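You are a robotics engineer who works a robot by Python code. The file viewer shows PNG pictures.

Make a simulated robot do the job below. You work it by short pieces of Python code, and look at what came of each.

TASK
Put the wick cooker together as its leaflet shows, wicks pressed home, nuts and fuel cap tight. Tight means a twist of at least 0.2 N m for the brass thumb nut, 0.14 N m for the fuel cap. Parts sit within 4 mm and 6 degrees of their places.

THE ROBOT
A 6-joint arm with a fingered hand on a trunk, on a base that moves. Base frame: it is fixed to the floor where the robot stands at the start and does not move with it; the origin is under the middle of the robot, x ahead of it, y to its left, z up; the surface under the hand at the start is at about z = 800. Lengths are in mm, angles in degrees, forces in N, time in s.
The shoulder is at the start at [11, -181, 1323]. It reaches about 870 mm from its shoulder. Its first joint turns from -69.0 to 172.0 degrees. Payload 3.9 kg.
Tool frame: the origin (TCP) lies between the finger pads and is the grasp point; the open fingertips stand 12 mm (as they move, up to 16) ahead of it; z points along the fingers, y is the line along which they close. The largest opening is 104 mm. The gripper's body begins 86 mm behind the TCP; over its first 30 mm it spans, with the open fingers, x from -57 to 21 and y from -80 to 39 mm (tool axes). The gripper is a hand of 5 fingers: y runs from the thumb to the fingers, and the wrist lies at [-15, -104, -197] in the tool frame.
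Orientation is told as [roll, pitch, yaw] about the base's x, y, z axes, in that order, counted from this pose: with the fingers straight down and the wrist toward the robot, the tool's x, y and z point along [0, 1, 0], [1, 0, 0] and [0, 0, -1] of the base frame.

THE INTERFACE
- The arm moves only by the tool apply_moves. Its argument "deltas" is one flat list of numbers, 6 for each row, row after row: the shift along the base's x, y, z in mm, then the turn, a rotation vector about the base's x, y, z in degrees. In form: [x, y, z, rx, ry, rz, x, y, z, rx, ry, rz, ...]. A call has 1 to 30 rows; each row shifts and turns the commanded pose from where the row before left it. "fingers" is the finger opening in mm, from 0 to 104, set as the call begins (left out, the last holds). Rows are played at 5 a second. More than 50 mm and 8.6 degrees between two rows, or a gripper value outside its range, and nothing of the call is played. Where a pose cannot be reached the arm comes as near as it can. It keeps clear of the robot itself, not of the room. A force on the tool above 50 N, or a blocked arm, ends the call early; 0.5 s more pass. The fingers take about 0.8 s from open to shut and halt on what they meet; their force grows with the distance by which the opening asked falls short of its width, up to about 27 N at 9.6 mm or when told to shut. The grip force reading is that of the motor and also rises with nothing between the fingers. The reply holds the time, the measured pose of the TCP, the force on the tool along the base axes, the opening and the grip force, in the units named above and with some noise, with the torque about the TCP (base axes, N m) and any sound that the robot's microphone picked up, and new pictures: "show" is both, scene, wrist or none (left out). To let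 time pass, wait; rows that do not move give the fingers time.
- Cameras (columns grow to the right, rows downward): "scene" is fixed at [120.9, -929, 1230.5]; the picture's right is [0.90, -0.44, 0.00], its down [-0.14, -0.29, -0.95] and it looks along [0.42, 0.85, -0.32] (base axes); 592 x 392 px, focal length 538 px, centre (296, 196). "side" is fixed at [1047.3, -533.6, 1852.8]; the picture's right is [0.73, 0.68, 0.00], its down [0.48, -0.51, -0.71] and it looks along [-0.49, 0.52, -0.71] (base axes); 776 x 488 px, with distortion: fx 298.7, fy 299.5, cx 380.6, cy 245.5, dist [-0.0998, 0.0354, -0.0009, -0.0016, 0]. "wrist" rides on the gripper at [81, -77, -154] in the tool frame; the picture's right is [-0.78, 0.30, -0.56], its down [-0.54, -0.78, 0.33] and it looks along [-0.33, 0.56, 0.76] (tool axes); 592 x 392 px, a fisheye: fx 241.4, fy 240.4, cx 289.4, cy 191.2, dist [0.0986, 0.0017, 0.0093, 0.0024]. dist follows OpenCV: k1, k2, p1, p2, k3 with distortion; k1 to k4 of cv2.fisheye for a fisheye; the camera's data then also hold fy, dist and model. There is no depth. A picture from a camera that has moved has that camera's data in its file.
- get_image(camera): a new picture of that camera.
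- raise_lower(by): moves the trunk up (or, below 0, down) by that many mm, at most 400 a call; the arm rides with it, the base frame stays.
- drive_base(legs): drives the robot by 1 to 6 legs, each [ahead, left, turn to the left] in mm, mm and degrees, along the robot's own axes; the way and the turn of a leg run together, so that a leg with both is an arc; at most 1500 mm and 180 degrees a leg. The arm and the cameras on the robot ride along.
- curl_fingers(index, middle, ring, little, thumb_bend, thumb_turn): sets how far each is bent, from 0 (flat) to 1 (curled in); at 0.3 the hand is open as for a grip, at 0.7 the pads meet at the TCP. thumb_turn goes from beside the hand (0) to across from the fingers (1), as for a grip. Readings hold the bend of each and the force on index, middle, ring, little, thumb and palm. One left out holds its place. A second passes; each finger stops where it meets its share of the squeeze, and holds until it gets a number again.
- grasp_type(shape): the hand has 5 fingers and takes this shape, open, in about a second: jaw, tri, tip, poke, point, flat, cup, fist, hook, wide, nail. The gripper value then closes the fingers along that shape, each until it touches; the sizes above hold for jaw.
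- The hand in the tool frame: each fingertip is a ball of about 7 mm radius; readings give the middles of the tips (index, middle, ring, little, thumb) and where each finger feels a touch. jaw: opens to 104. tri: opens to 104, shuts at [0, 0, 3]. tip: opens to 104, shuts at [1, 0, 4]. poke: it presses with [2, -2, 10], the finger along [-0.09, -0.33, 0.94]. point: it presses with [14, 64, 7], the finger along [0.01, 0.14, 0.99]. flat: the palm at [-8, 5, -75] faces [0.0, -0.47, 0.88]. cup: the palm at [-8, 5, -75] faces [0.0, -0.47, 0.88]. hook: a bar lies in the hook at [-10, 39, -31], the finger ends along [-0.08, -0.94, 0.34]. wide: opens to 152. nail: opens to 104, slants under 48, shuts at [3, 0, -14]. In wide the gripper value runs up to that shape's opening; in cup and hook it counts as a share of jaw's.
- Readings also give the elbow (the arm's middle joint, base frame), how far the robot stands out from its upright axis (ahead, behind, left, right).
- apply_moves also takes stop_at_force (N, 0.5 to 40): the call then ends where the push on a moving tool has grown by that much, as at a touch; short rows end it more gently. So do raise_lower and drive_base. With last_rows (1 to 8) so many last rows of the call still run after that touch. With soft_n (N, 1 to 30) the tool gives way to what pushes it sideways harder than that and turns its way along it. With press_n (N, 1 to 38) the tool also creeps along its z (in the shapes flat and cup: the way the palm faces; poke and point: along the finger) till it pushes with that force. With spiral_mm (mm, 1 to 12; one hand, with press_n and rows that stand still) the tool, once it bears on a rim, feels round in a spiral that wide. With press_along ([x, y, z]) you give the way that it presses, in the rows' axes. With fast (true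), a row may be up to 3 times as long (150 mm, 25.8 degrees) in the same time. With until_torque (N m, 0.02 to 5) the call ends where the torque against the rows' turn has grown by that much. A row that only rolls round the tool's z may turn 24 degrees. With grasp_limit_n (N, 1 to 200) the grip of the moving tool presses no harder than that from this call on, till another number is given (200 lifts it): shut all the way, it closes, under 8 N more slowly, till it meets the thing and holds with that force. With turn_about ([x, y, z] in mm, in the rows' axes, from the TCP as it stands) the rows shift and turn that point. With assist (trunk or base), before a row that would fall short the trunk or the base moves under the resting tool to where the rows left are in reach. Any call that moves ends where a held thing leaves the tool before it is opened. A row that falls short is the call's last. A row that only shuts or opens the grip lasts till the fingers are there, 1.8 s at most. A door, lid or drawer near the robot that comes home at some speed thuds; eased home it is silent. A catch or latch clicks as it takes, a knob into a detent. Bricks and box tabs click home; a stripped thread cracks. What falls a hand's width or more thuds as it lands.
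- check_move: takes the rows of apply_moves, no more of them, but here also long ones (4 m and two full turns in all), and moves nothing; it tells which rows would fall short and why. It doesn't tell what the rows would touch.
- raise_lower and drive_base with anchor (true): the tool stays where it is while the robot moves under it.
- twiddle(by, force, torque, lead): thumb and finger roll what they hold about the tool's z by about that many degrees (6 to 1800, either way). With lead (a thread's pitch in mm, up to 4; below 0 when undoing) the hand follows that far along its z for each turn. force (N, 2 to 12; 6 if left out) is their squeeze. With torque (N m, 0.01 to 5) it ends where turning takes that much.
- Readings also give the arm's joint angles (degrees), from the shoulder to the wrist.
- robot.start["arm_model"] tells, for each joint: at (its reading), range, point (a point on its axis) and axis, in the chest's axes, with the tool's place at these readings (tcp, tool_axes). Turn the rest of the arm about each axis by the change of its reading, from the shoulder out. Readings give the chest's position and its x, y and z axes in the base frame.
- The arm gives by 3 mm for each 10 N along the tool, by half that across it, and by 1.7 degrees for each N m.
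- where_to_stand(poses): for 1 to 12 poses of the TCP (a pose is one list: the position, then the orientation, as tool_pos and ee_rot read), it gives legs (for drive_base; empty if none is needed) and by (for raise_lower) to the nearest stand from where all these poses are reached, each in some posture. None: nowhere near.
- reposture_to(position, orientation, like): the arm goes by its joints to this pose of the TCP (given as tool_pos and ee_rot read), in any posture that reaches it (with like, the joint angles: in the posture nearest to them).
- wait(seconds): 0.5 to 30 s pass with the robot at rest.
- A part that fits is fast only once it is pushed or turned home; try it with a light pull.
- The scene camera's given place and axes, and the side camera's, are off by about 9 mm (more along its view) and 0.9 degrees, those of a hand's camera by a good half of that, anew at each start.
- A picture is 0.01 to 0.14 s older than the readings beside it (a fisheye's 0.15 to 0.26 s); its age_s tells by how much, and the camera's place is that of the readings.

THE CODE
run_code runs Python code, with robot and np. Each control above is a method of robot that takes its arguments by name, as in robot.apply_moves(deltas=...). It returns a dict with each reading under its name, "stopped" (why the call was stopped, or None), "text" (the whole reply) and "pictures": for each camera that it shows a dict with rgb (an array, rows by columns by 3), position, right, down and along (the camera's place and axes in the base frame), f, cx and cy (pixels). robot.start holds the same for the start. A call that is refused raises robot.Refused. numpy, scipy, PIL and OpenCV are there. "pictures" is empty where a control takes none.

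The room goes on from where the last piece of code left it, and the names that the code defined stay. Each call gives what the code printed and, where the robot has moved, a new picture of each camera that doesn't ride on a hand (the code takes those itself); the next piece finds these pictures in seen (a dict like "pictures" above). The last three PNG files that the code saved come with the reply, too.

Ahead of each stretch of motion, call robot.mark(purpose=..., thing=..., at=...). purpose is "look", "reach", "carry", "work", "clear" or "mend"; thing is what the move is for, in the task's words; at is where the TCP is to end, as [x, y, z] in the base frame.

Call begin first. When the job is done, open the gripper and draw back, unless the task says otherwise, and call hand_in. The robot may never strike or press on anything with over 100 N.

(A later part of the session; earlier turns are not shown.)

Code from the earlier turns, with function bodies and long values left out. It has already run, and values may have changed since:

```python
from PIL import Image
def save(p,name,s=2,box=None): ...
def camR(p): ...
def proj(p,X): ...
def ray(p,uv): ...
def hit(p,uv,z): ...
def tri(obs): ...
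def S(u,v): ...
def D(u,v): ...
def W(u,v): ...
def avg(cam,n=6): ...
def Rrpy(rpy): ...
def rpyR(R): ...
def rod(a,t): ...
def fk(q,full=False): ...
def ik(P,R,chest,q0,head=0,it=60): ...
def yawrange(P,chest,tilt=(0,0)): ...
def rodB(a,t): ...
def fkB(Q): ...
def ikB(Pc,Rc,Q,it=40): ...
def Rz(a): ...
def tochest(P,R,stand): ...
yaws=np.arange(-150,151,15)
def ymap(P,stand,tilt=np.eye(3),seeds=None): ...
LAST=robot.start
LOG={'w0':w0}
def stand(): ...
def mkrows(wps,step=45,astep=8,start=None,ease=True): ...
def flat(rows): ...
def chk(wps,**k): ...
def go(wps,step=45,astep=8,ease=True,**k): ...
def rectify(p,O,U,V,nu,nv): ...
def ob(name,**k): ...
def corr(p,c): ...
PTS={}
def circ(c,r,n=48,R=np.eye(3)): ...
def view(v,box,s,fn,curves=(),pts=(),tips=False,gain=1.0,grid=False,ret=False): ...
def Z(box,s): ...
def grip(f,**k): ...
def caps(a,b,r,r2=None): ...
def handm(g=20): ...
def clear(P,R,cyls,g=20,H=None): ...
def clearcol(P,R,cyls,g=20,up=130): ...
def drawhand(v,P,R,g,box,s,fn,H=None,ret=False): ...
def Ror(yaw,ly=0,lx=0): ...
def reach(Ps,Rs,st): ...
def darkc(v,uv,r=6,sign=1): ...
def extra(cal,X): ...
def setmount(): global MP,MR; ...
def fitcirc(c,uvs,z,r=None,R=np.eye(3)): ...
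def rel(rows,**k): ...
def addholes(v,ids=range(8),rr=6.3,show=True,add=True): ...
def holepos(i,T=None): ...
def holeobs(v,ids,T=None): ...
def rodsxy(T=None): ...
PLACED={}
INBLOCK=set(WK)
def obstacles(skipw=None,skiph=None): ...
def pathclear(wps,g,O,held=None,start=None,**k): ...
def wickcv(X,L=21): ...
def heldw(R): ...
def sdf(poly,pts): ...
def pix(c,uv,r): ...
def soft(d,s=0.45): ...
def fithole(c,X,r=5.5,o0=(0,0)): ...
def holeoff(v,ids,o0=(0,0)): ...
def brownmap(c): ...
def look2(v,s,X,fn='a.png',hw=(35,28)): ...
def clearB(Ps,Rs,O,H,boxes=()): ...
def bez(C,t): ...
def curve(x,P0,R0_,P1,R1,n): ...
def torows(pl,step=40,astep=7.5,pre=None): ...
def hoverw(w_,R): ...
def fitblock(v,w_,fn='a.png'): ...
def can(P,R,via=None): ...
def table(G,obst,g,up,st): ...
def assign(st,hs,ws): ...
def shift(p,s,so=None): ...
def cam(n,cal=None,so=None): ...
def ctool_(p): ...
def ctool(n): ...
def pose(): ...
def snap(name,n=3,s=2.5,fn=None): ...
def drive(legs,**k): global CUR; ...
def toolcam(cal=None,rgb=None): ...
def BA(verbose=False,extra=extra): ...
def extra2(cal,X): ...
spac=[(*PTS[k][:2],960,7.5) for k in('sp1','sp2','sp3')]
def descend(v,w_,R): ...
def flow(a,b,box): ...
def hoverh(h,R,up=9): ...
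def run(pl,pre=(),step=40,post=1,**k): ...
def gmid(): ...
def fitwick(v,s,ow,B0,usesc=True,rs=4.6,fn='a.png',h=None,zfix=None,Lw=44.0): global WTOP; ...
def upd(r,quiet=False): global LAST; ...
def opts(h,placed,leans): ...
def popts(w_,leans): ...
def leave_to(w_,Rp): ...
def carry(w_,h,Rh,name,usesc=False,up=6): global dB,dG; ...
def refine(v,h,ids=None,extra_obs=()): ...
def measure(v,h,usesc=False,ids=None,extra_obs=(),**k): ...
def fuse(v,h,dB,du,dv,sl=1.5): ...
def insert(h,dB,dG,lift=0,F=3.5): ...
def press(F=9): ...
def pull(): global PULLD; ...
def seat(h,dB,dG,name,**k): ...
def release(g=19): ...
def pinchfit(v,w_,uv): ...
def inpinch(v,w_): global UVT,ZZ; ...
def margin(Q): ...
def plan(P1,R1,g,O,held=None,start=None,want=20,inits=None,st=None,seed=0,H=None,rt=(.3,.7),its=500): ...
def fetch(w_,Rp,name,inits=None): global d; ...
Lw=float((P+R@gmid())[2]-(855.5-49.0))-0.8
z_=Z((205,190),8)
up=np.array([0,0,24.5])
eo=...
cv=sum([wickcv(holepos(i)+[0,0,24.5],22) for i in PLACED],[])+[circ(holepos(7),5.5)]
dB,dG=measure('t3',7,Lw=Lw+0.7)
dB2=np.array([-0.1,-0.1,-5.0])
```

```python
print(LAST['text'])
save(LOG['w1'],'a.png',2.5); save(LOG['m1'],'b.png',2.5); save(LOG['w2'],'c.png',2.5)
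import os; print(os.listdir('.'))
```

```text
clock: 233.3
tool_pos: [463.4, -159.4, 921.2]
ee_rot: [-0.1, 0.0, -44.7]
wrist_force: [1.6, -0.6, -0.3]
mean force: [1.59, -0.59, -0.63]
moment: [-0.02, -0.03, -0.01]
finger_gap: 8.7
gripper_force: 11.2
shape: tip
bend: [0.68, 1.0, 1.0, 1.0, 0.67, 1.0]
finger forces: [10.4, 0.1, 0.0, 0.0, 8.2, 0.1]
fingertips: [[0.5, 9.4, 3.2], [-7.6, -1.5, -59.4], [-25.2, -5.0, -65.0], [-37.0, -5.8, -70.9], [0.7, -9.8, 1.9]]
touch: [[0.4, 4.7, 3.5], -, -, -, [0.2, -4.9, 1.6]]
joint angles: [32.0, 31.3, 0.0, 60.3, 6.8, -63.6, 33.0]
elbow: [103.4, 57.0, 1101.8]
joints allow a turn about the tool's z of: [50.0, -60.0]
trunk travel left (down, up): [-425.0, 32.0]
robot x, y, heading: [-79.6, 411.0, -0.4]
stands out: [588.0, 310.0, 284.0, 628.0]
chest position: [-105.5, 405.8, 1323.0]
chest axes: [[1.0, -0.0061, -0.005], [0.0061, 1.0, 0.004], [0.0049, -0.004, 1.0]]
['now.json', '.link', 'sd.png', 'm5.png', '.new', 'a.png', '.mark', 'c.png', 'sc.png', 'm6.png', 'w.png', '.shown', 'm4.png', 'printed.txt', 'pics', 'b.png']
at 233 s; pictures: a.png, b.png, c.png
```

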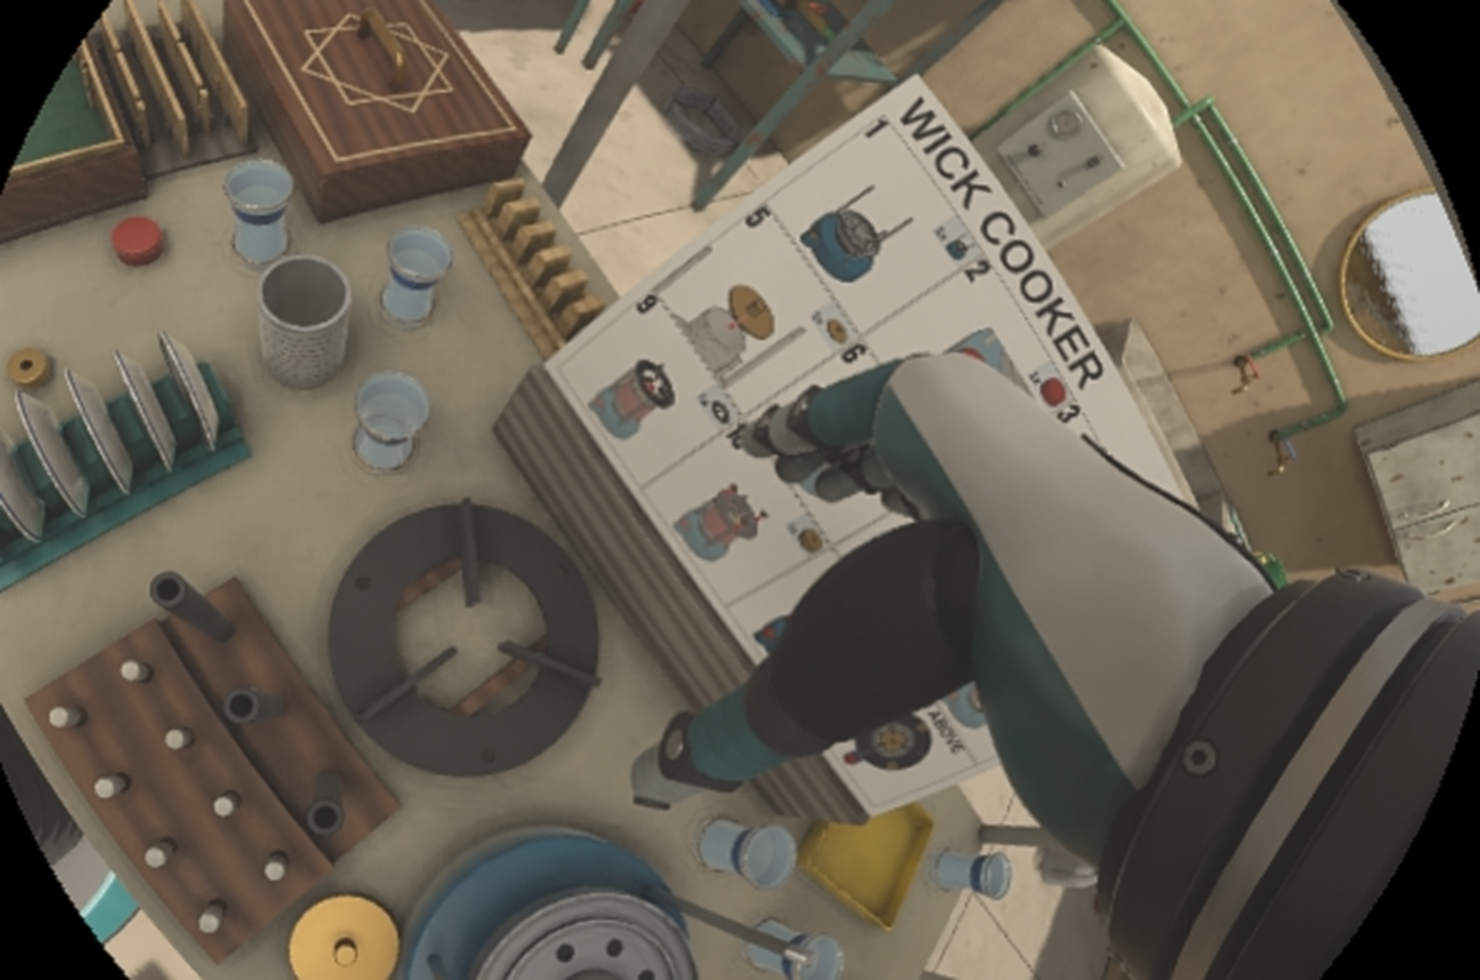

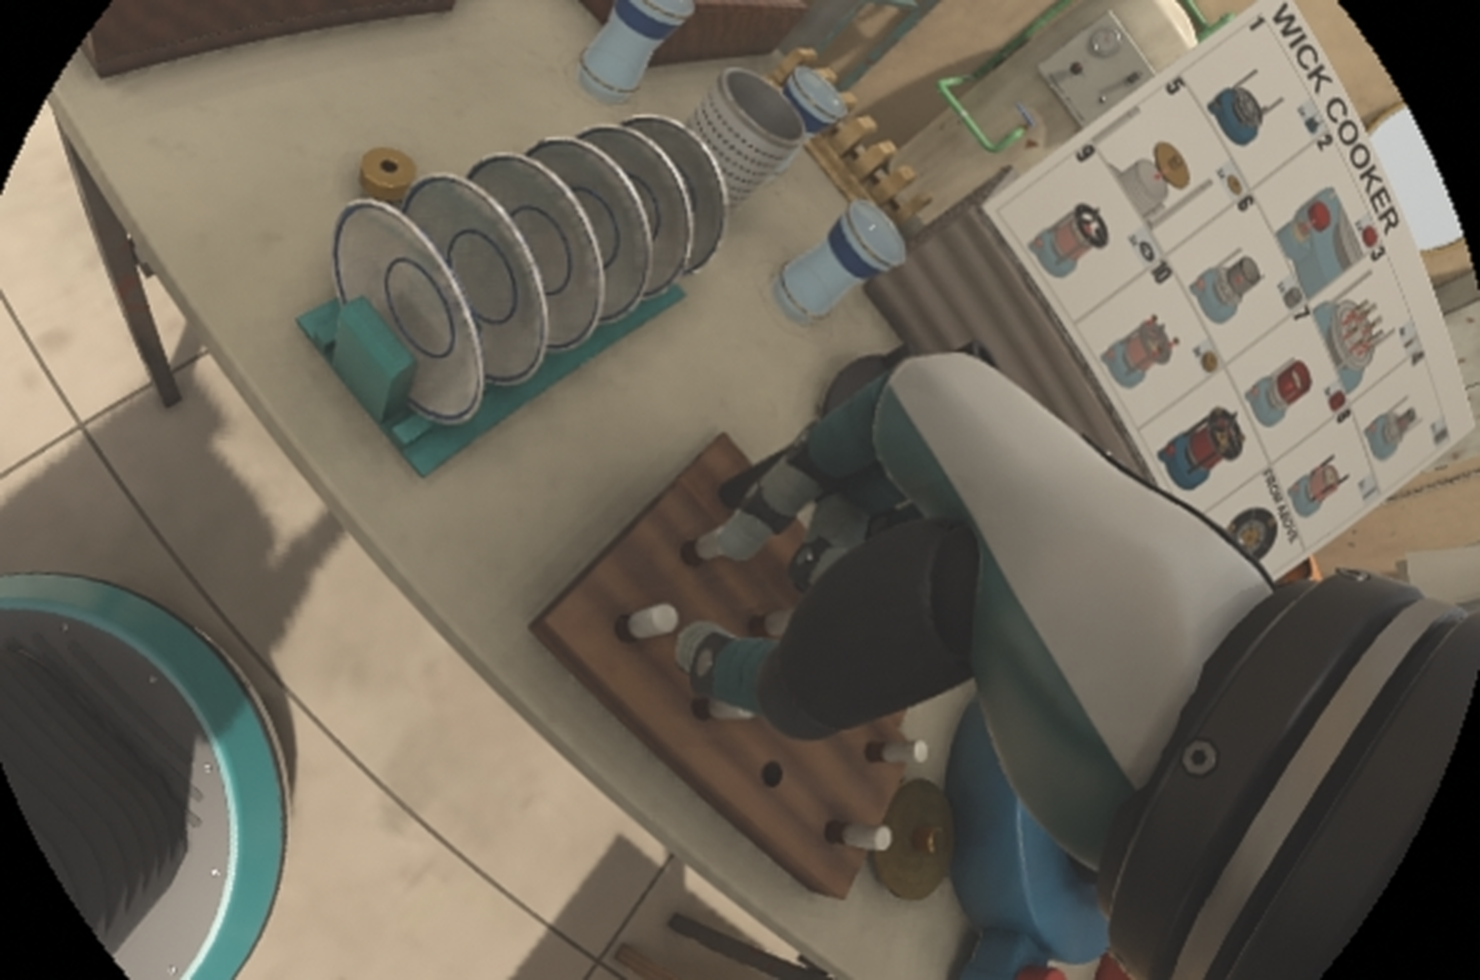

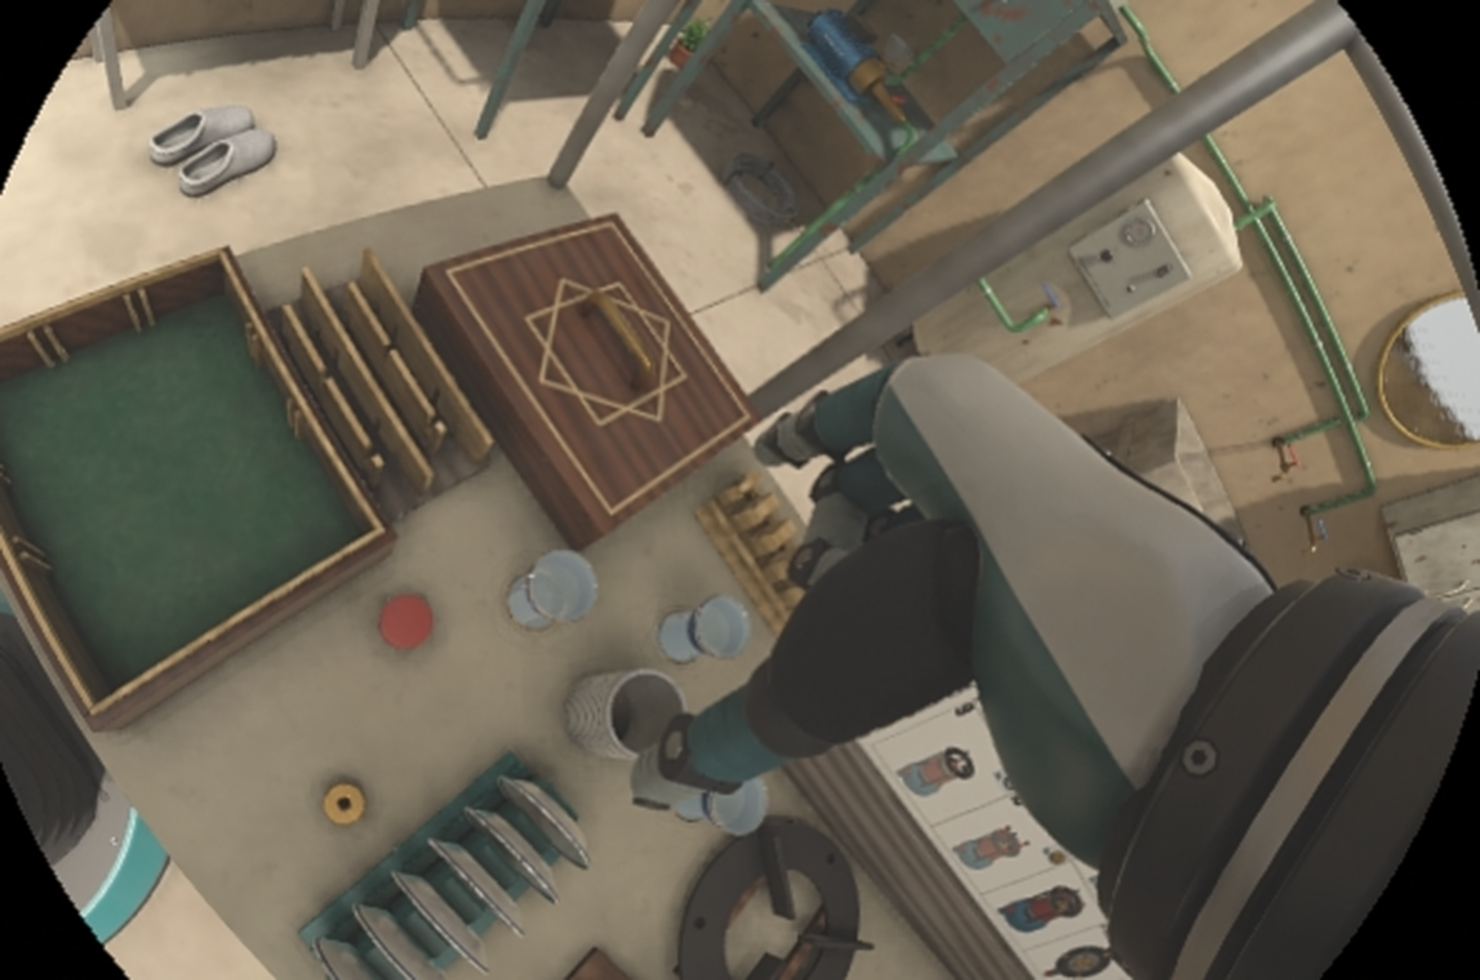

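```python
r=release(20)
print(r['fingertips'])
p=snap('t5',fn='a.png')
print(PTS.keys() if isinstance(PTS,dict) else PTS)
```

```text
t 234.2 P [463.4, -159.8, 920.5] rpy [-0.1, 0.1, -44.7] F [0.9, 0.7, 0.1] M [0.02, 0.0, -0.01] gap 16.4 gf 0.1 heard None stop 
   [0.0, 0.0, 0.0, 0.1, 0.3, 0.0]
[[0.4, 15.0, 4.1], [-7.6, -1.5, -59.4], [-25.2, -5.0, -65.0], [-36.9, -6.7, -69.7], [1.1, -14.8, 3.5]]
dict_keys(['burner', 'rodA', 'rodB', 'rodC', 'nut1', 'nut2', 'neck', 'leafBR', 'leafBL', 'leafTR', 'leafTL', 'small', 'cap', 'nut3', 'rh1', 'rh2', 'rh3', 'boxc1', 'boxc2', 'trayc', 'h1', 'h2', 'sp1', 'sp2', 'sp3', 'wk1', 'wk5', 'wk6', 'wk7', 'wk8', 'wk4', 'wk3', 'wk2', 'boxc3', 'boxc4', 'star1', 'star2', 'star3', 'star4', 'trayi', 'tap1', 'tap2', 'H0', 'H1', 'H2', 'H3', 'H4', 'H5', 'H6', 'H7', 'knob', 'G1', 'G2'])
at 234 s; pictures: scene, side, a.png
```

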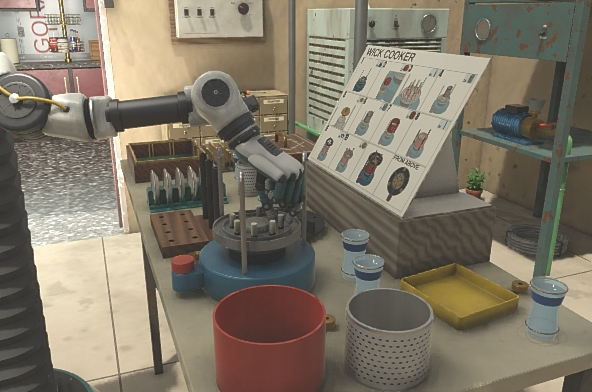

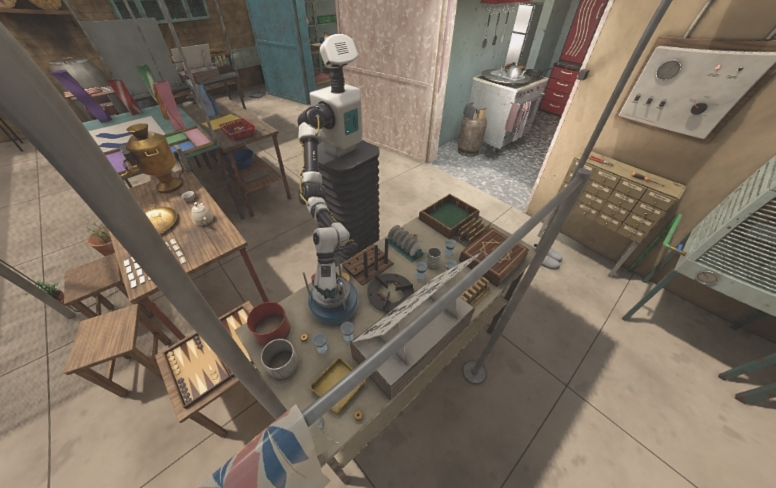

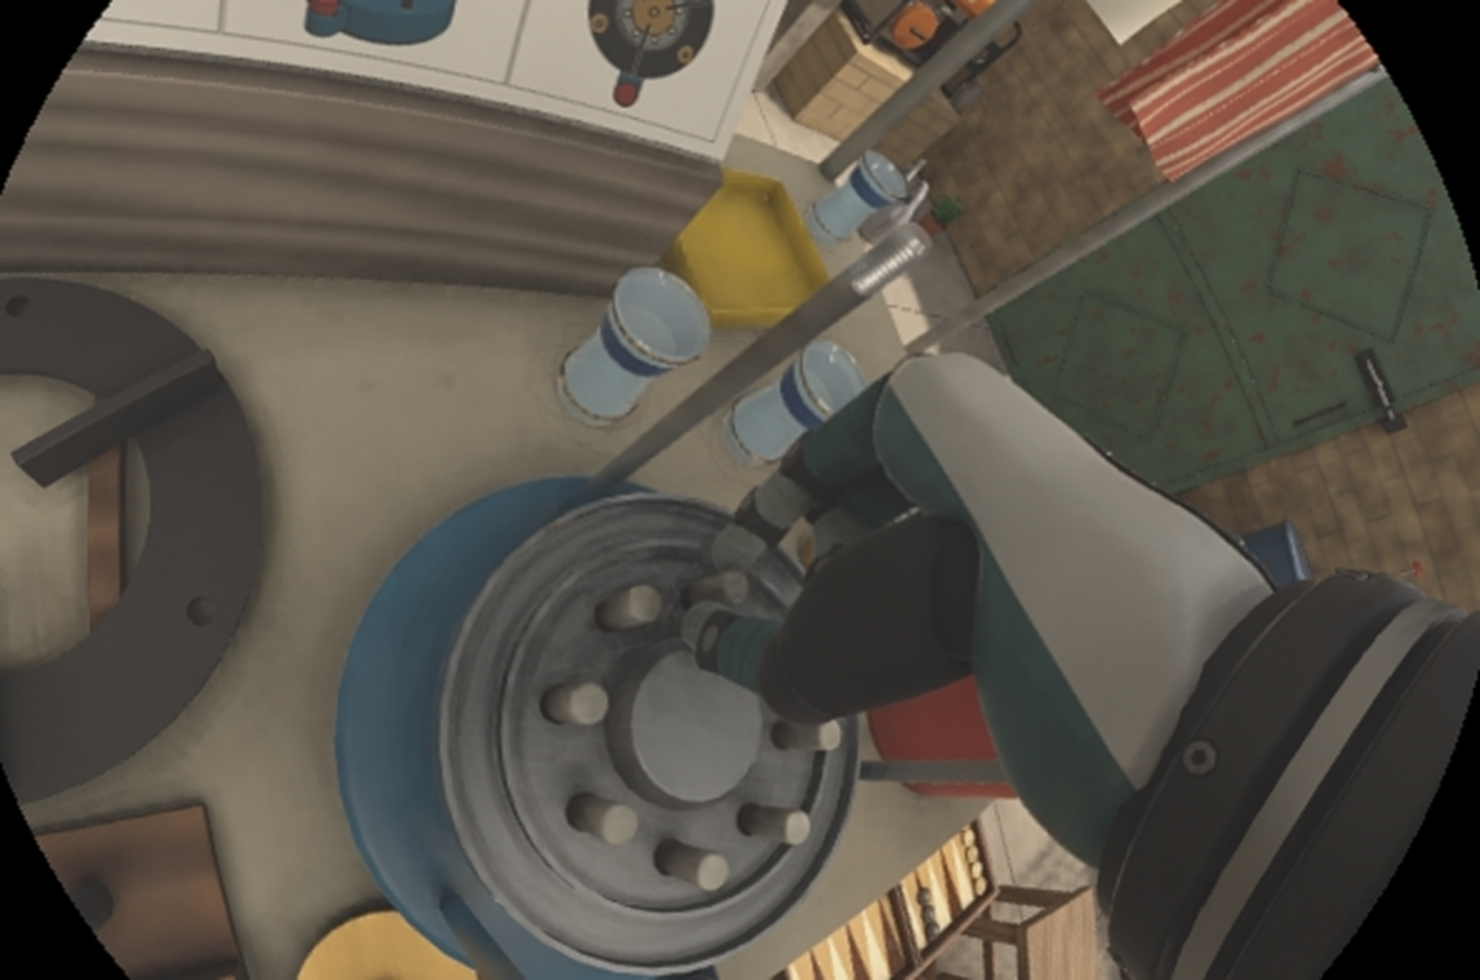

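```python
print(PTS['small'],PTS['knob'],PTS['G1'],PTS['G2'])
S0=np.array(PTS['small'])
ims=[]
for v in ['w1','w2','w3','w4','w5','m1']:
    c=cam(v); uv=proj(c,S0-[0,0,30])[0]; print(v,uv.round(),np.round(c['position']))
    box=(int(uv[0]-50),int(uv[1]-50),int(uv[0]-50)+100,int(uv[1]-50)+100)
    ims.append(np.array(view(v,box,5,None,curves=[circ(S0,29),circ([*S0[:2],802],29)],ret=True,gain=1.2)))
Image.fromarray(np.vstack([np.hstack(ims[:3]),np.hstack(ims[3:])])).save('a.png')
print(yaws)
for st in [stand(),(-79,500,0,0),(-30,550,0,0),(0,600,0,0)]:
    print(st)
    for P in ([596,318,868],[596,318,1000],[427,-141,1060],[427,-141,968]):
        s,Q=ymap(np.array(P,float),st); print('  ',P,s,Q[len(yaws)//2].round())
```

```text
[595.9 317.7 883.7] [353.3 -29.3 824.9] [ 446.4 -104.5  900.8] [ 415.4 -101.2  900.7]
w1 [121. 126.] [ 458.   88. 1266.]
w2 [251. 285.] [ 460.  457. 1267.]
w3 [372. 229.] [ 473.  567. 1045.]
w4 [425. 207.] [470. 563. 966.]
w5 [425. 207.] [471. 564. 966.]
m1 [291.  53.] [ 245.  243. 1041.]
[-150 -135 -120 -105  -90  -75  -60  -45  -30  -15    0   15   30   45   60   75   90  105  120  135  150]
(-79.6, 411.0, -0.4, 0.0)
   [596, 318, 868] .........+++#........ [ 49. -13.   0.  31. -17. -44.  15.]
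   [596, 318, 1000] .......+++++###...... [ 49. -15.   0.  56. -15. -69.   8.]
   [427, -141, 1060] .#############....... [ 29.  52.   0.  80.  54. -76.  -8.]
   [427, -141, 968] ..###########........ [ 24.  47.   0.  73.  51. -66. -14.]
(-79, 500, 0, 0)
   [596, 318, 868] ........#####........ [ 46.  -4.   0.  38.  -5. -48.   4.]
   [596, 318, 1000] ......#++#####....... [ 48.  -5.   0.  61.  -5. -72.   3.]
   [427, -141, 1060] ...########.......... [ 48.  51.   0.  51.  52. -76. -31.]
   [427, -141, 968] ....#######.......... [ 48.  47.   0.  36.  53. -64. -40.]
(-30, 550, 0, 0)
   [596, 318, 868] .....##+######....... [ 34.   1.   0.  62.   1. -58.  -0.]
   [596, 318, 1000] ....##++########..... [ 39.   1.   0.  78.   1. -80.  -0.]
   [427, -141, 1060] ...########.......... [ 48.  57.   0.  43.  58. -75. -39.]
   [427, -141, 968] ...#######........... [ 59.  51.   0.  17.  54. -64. -57.]
(0, 600, 0, 0)
   [596, 318, 868] ....###########...... [ 28.   7.   0.  70.   8. -62.  -3.]
   [596, 318, 1000] ...#############..... [ 34.   9.   0.  86.   9. -83.  -0.]
   [427, -141, 1060] ...###+###........... [-59. 121.   0.  36. 164. -49. -59.]
   [427, -141, 968] ....#####............ [-66. 119.   0.   2. 164. -76. -64.]
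at 234 s; pictures: a.png
```

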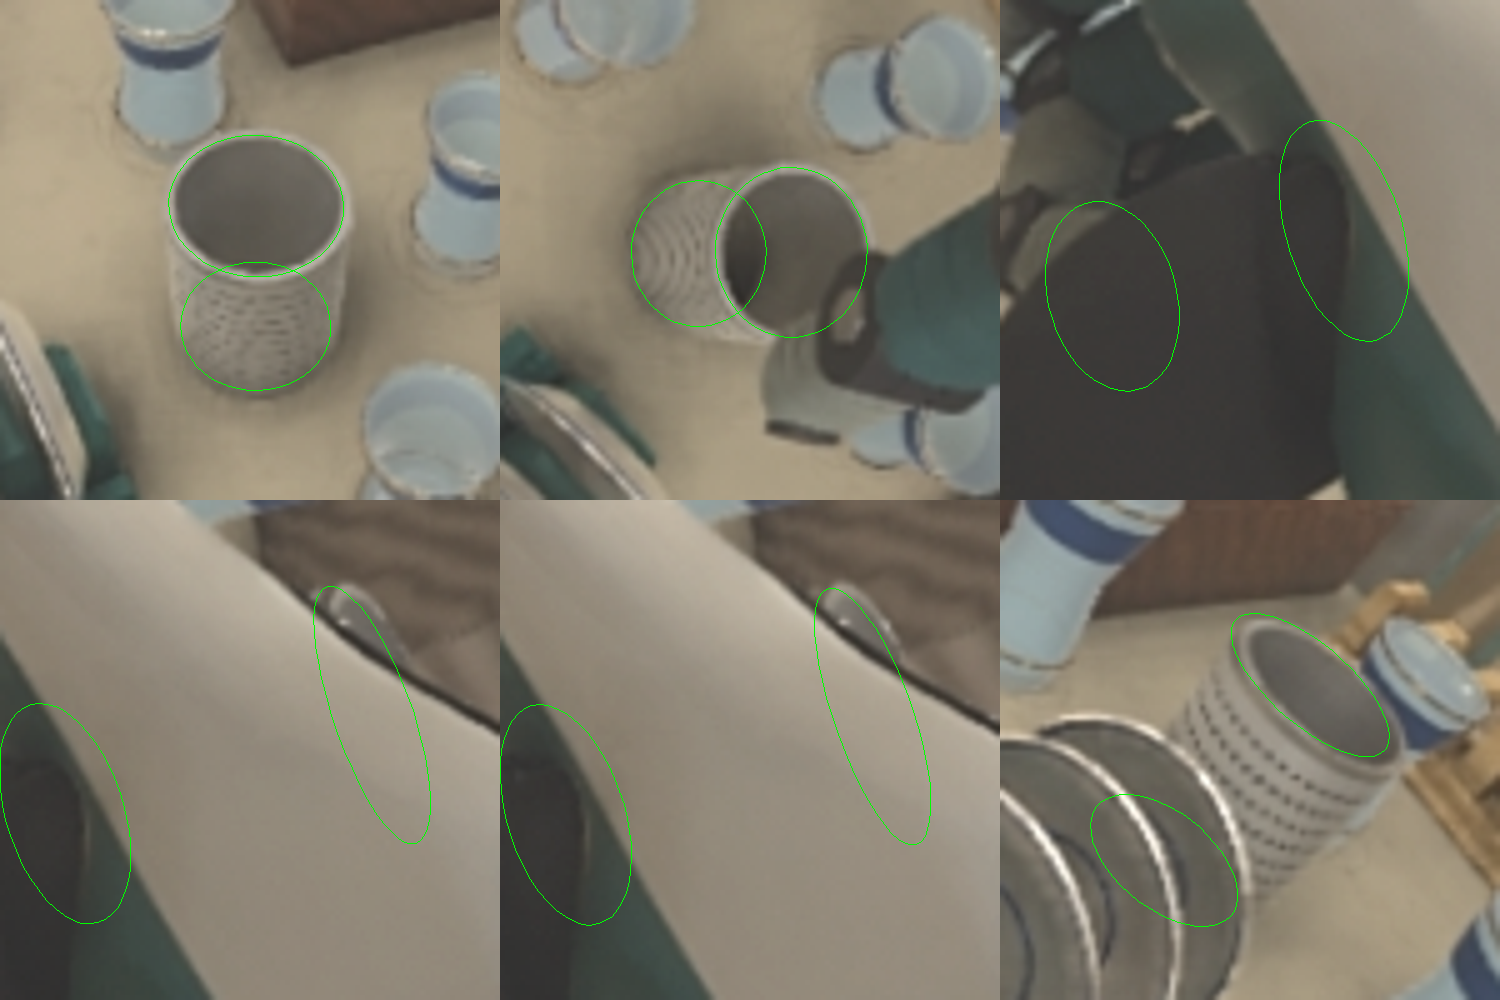

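```python
for k in ['leafBL','leafBR','leafTL','leafTR']: print(k,PTS[k])
print(spac, INBLOCK, PLACED)
BL,BR,TL,TR=[np.array(PTS[k]) for k in ['leafBL','leafBR','leafTL','leafTR']]
nb=np.r_[(TL-BL+TR-BR)[:2]]; nb/=np.linalg.norm(nb)
LEAF=[]
for f in (0,.25,.5,.75):
    a=BL+(TL-BL)*f; b=BR+(TR-BR)*f; zt=(BL+(TL-BL)*(f+.2))[2]
    for t in np.linspace(0.08,0.92,6):
        q=a+(b-a)*t; LEAF.append((*(q[:2]+nb*50),zt,56))
GL=[(618,423,880,27),(693,316,880,27),(590,215,880,27),(560,-250,880,27),(545,-335,880,27)]
RACK=[(x,y,902,45) for x,y in zip(np.linspace(350,490,5),np.linspace(305,335,5))]
print(robot.start['arm_model'])
# rack check
view('w2',(60,220,330,392),5,'a.png',curves=[circ([x,y,z],r) for x,y,z,r in RACK+GL[:3]])
view('w1',(0,50,230,260),5,'b.png',curves=[circ([x,y,z],r) for x,y,z,r in RACK+GL[:3]])
for y in (0,10,20,30,40):
    print(y,can([596,318,868],Ror(y),via=[([463,-160,1050],Ror(-45)),([596,318,1000],Ror(y))]), reach([np.array([596,318,868.])],[Ror(y)],stand()))
```

```text
leafBL [691.8 176.6 915.3]
leafBR [ 655.6 -237.4  915.1]
leafTL [ 839.6  162.  1176.2]
leafTR [ 802.5 -257.9 1176.7]
[(np.float64(433.2676409280614), np.float64(173.2648696601062), 960, 7.5), (np.float64(428.08591076274115), np.float64(114.1058403218237), 960, 7.5), (np.float64(422.50484488118144), np.float64(54.63497856956524), 960, 7.5)] set() {3: True, 2: True, 1: True, 5: True, 4: True, 6: True, 0: True, 7: True}
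{'at': [20.09, 26.58, 0.0, 120.4, 25.63, -100.33, 13.12], 'range': [[-66.0, 170.0], [-23.0, 147.0], [0.0, 0.0], [2.0, 144.0], [-164.0, 164.0], [-115.0, 115.0], [-172.0, 172.0]], 'point': [[39.1, -107.7, 1.4], [39.1, -177.4, 1.6], [69.6, -222.1, -81.6], [169.0, -326.3, -265.6], [254.5, -315.7, -212.1], [400.6, -328.7, -54.6], [433.8, -328.9, -98.4]], 'axis': [[0.0, -1.0, 0.0029], [-0.9389, -0.001, -0.3441], [0.0, 0.0, 0.0], [-0.154, -0.8931, 0.4227], [0.6542, 0.2285, 0.721], [0.1815, -0.9728, 0.1435], [0.6051, -0.0046, -0.7962]], 'slides': [False, False, False, False, False, False, False], 'tcp': [505.8, -314.8, -251.5], 'tool_axes': [[-0.0008, 1.0, -0.0063], [1.0, 0.0008, 0.0041], [0.0041, -0.0063, -1.0]]}
0 every row is in reach (array([4.4]), array([[ 48.8, -12.7,   0. ,  31. , -17.4, -44.4,  15.1]]))
10 every row is in reach (array([6.2]), array([[ 49.5, -11.2,   0. ,  32.1,  -6.4, -45.2,  -1.2]]))
20 every row is in reach (array([8.6]), array([[ 51.9,  -9.4,   0. ,  29.8,   4.4, -46.2, -16.8]]))
30 every row is in reach (array([12.4]), array([[ 58.3,  -7.5,   0. ,  19.5,  15.7, -45. , -33. ]]))
40 would fall short: row 3 (row 3: the arm is stretched; short by 6.0 mm and 0.0 degrees; the last pose is in reach with the trunk moved by -100.0 mm; with assist the robot looks for a place from which the rows are in reach) (array([-99.]), array([[ 67.3,  -5.7,   0. ,   3.5,  26.4, -42.6, -50. ]]))
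at 234 s; pictures: scene, side, a.png, b.png
```

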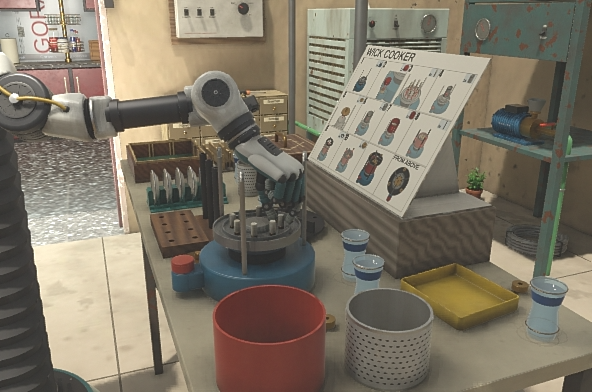

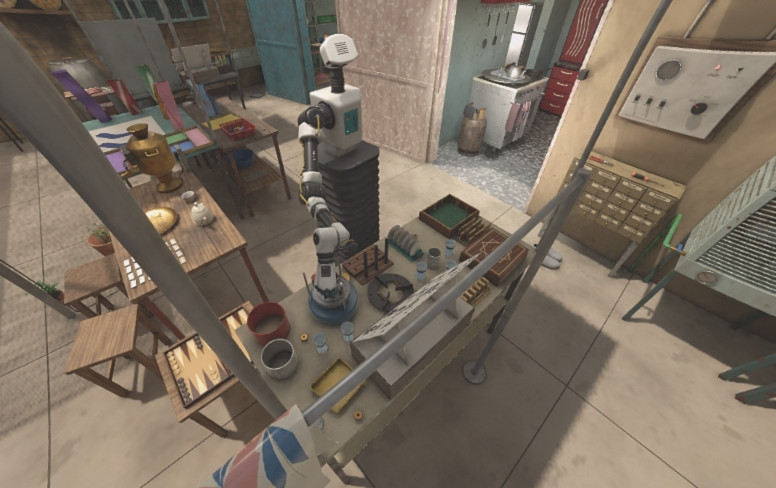

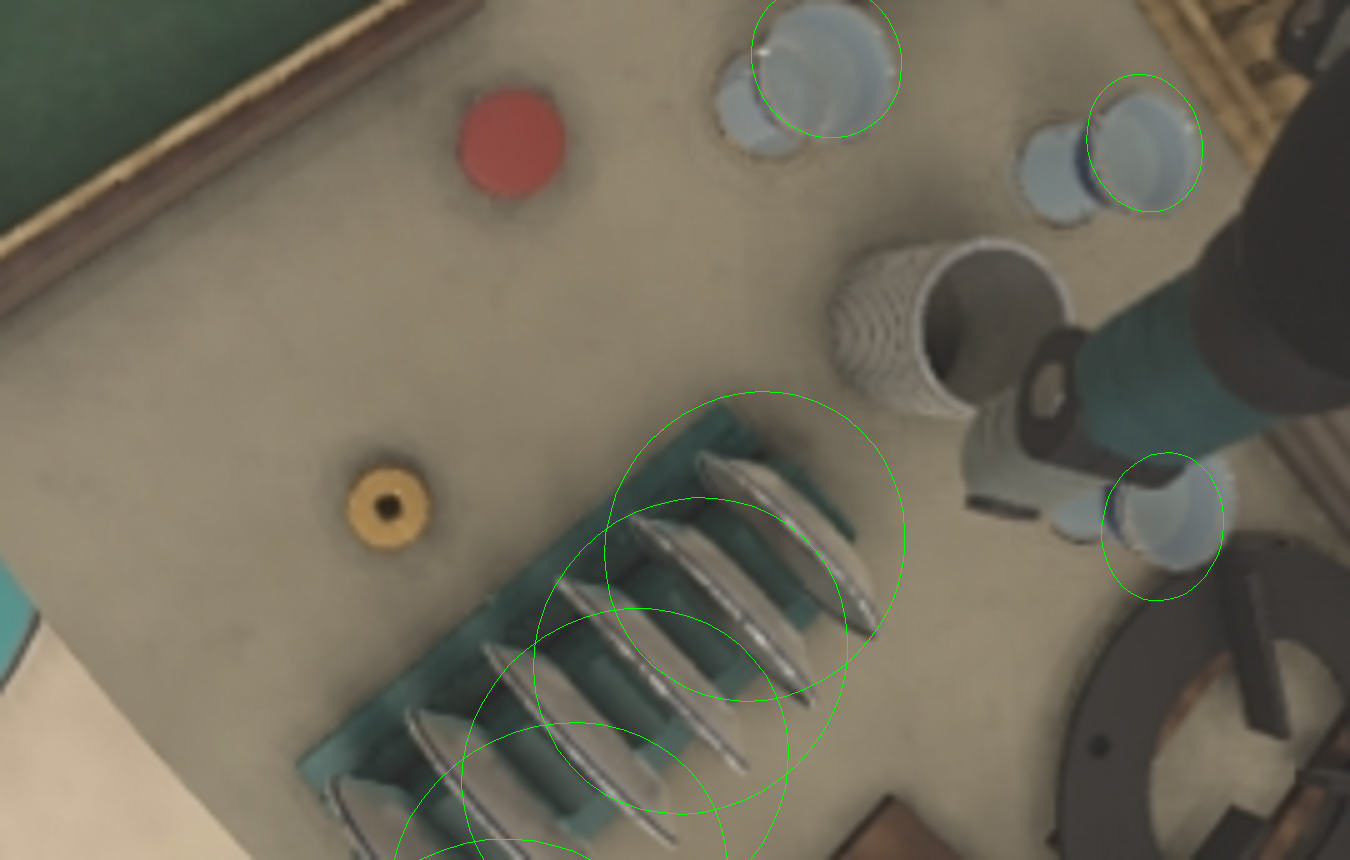

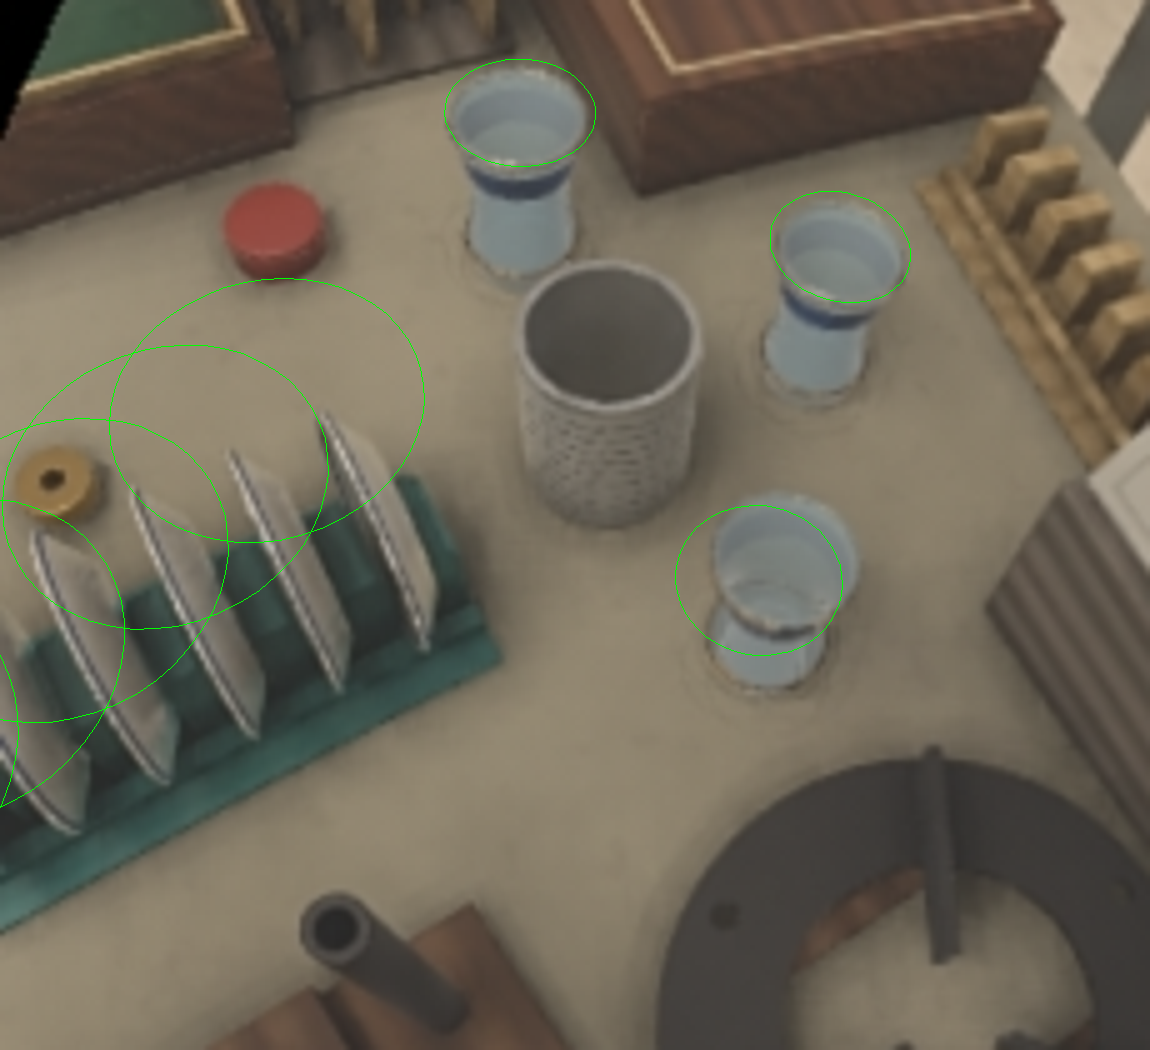

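```python
GL[2]=(597,212,880,27)
def OBS(*extra): return obstacles()+LEAF+GL+RACK+list(extra)
P0,R0_=pose()
pl=plan([596,318,940],Ror(15),20,OBS((596,318,885,31)),start=(P0+[0,0,24],R0_),want=25,inits=[([480,-100,1090],[560,200,1060]),([470,-60,1060],[540,200,1030])],its=600)
print(pl['Ps'][::20].round())
if pl['ok']:
    robot.mark(purpose='reach',thing='inner sleeve',at=[596,318,868])
    r=run(pl,pre=[[0,0,10],[0,0,14]],post=0)
    if r is not None and not r['stopped']:
        r=upd(robot.grasp_type(shape='tri')); print(r['fingertips'])
        p=snap('u1',fn='a.png')
```

```text
plan: length 547 shortfall 0.0 reach margin 6 zmax 1006 [14 26 25 28 31 68 57 64 75 64 52 47]
[[ 463. -160.  944.]
 [ 448. -150.  980.]
 [ 447. -128. 1000.]
 [ 458.  -90. 1006.]
 [ 477.  -36. 1001.]
 [ 503.   31.  989.]
 [ 531.  105.  975.]
 [ 558.  180.  962.]
 [ 579.  247.  952.]
 [ 593.  297.  945.]]
t 238.3 P [595.2, 318.8, 941.5] rpy [-0.1, 0.0, 14.8] F [0.5, 0.8, 0.5] M [0.03, 0.0, 0.01] gap 19.5 gf 0.0 heard None stop 
t 239.2 P [595.2, 318.6, 941.4] rpy [0.0, 0.0, 14.8] F [-0.1, 0.0, 0.1] M [0.0, -0.01, -0.03] gap 95.0 gf 0.1 heard None stop 
[[7.6, 55.1, 3.3], [-8.9, 53.0, 3.9], [-24.6, -6.9, -56.0], [-37.0, -9.3, -62.4], [0.7, -59.1, 1.7]]
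at 239 s; pictures: scene, side, a.png
```

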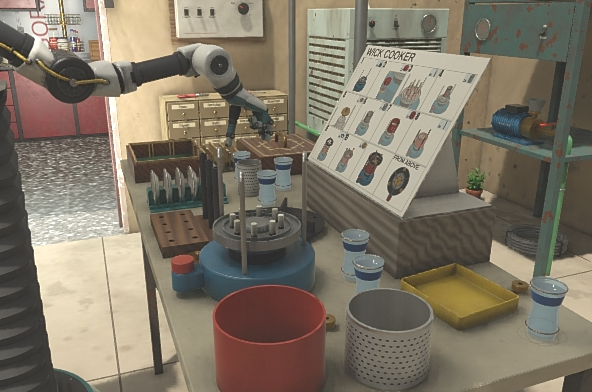

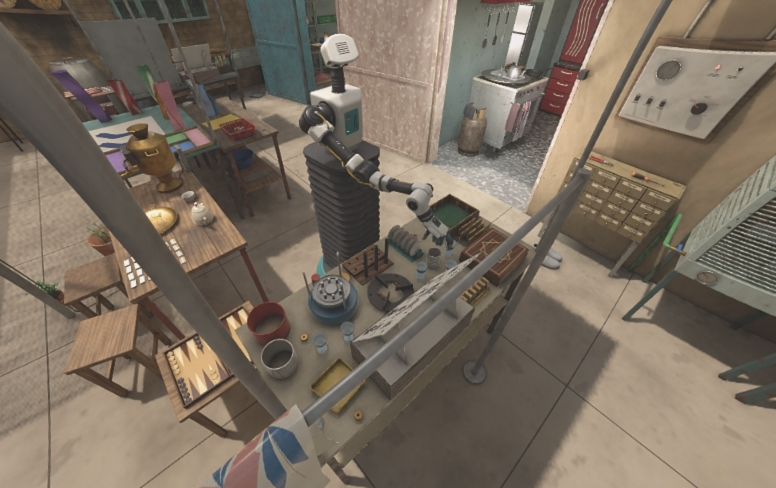

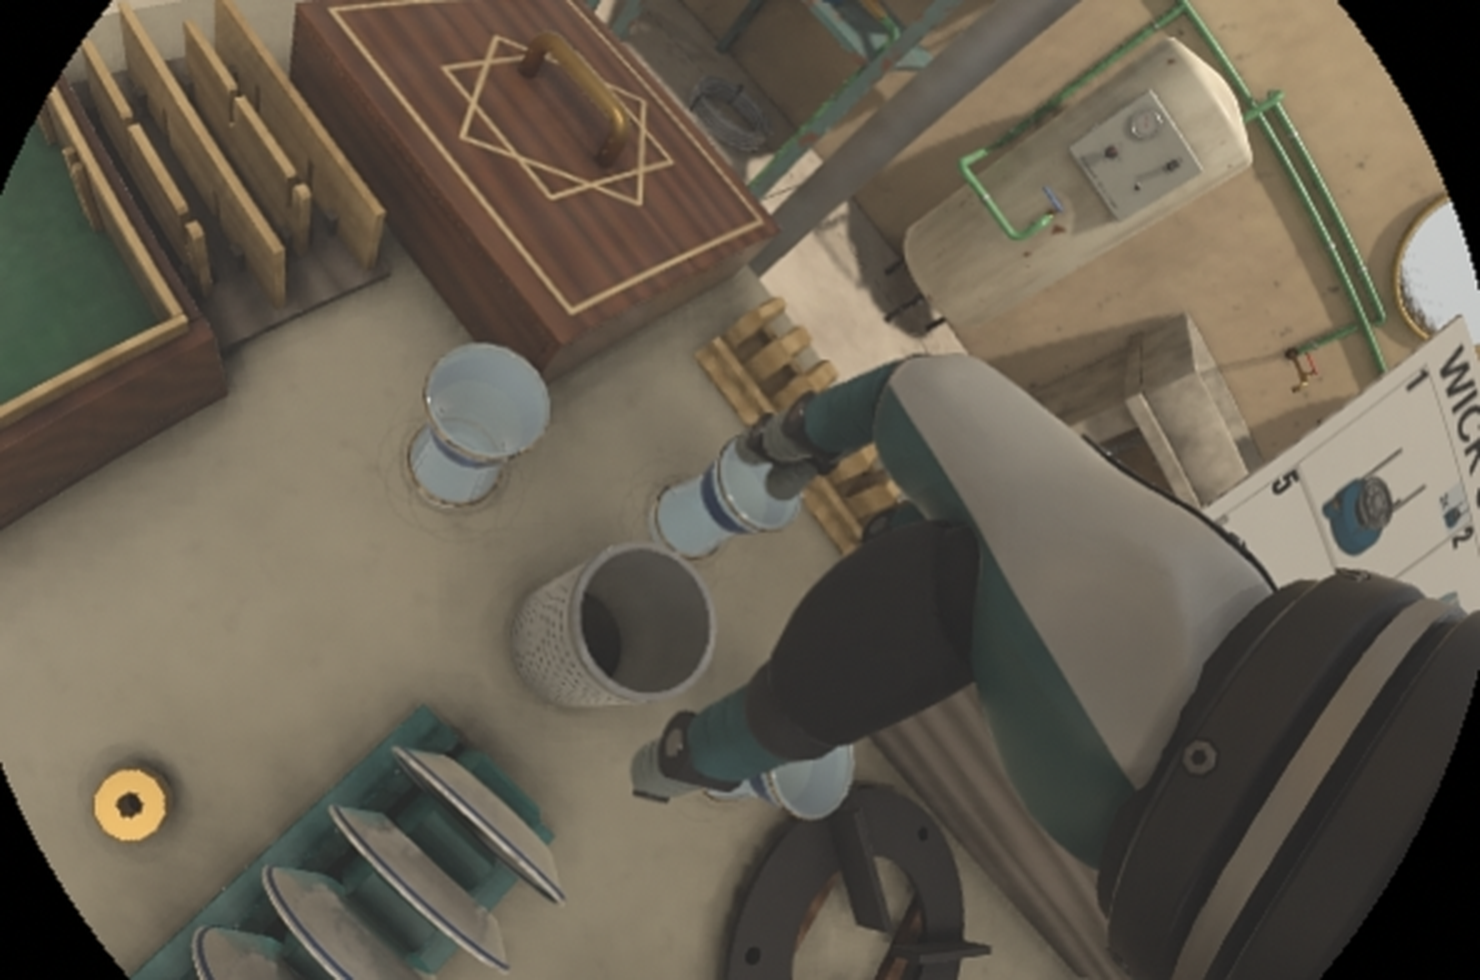

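```python
box=(195,205,300,295)
view('u1',box,12,'a.png',curves=[circ(S0,31),circ(S0,27.5),circ([*S0[:2],802],31)],gain=1.3)
sc_clear=avg('scene',6); save(sc_clear,'b.png',6,box=(160,130,340,310))
```

```text
at 239 s; pictures: a.png, b.png
```

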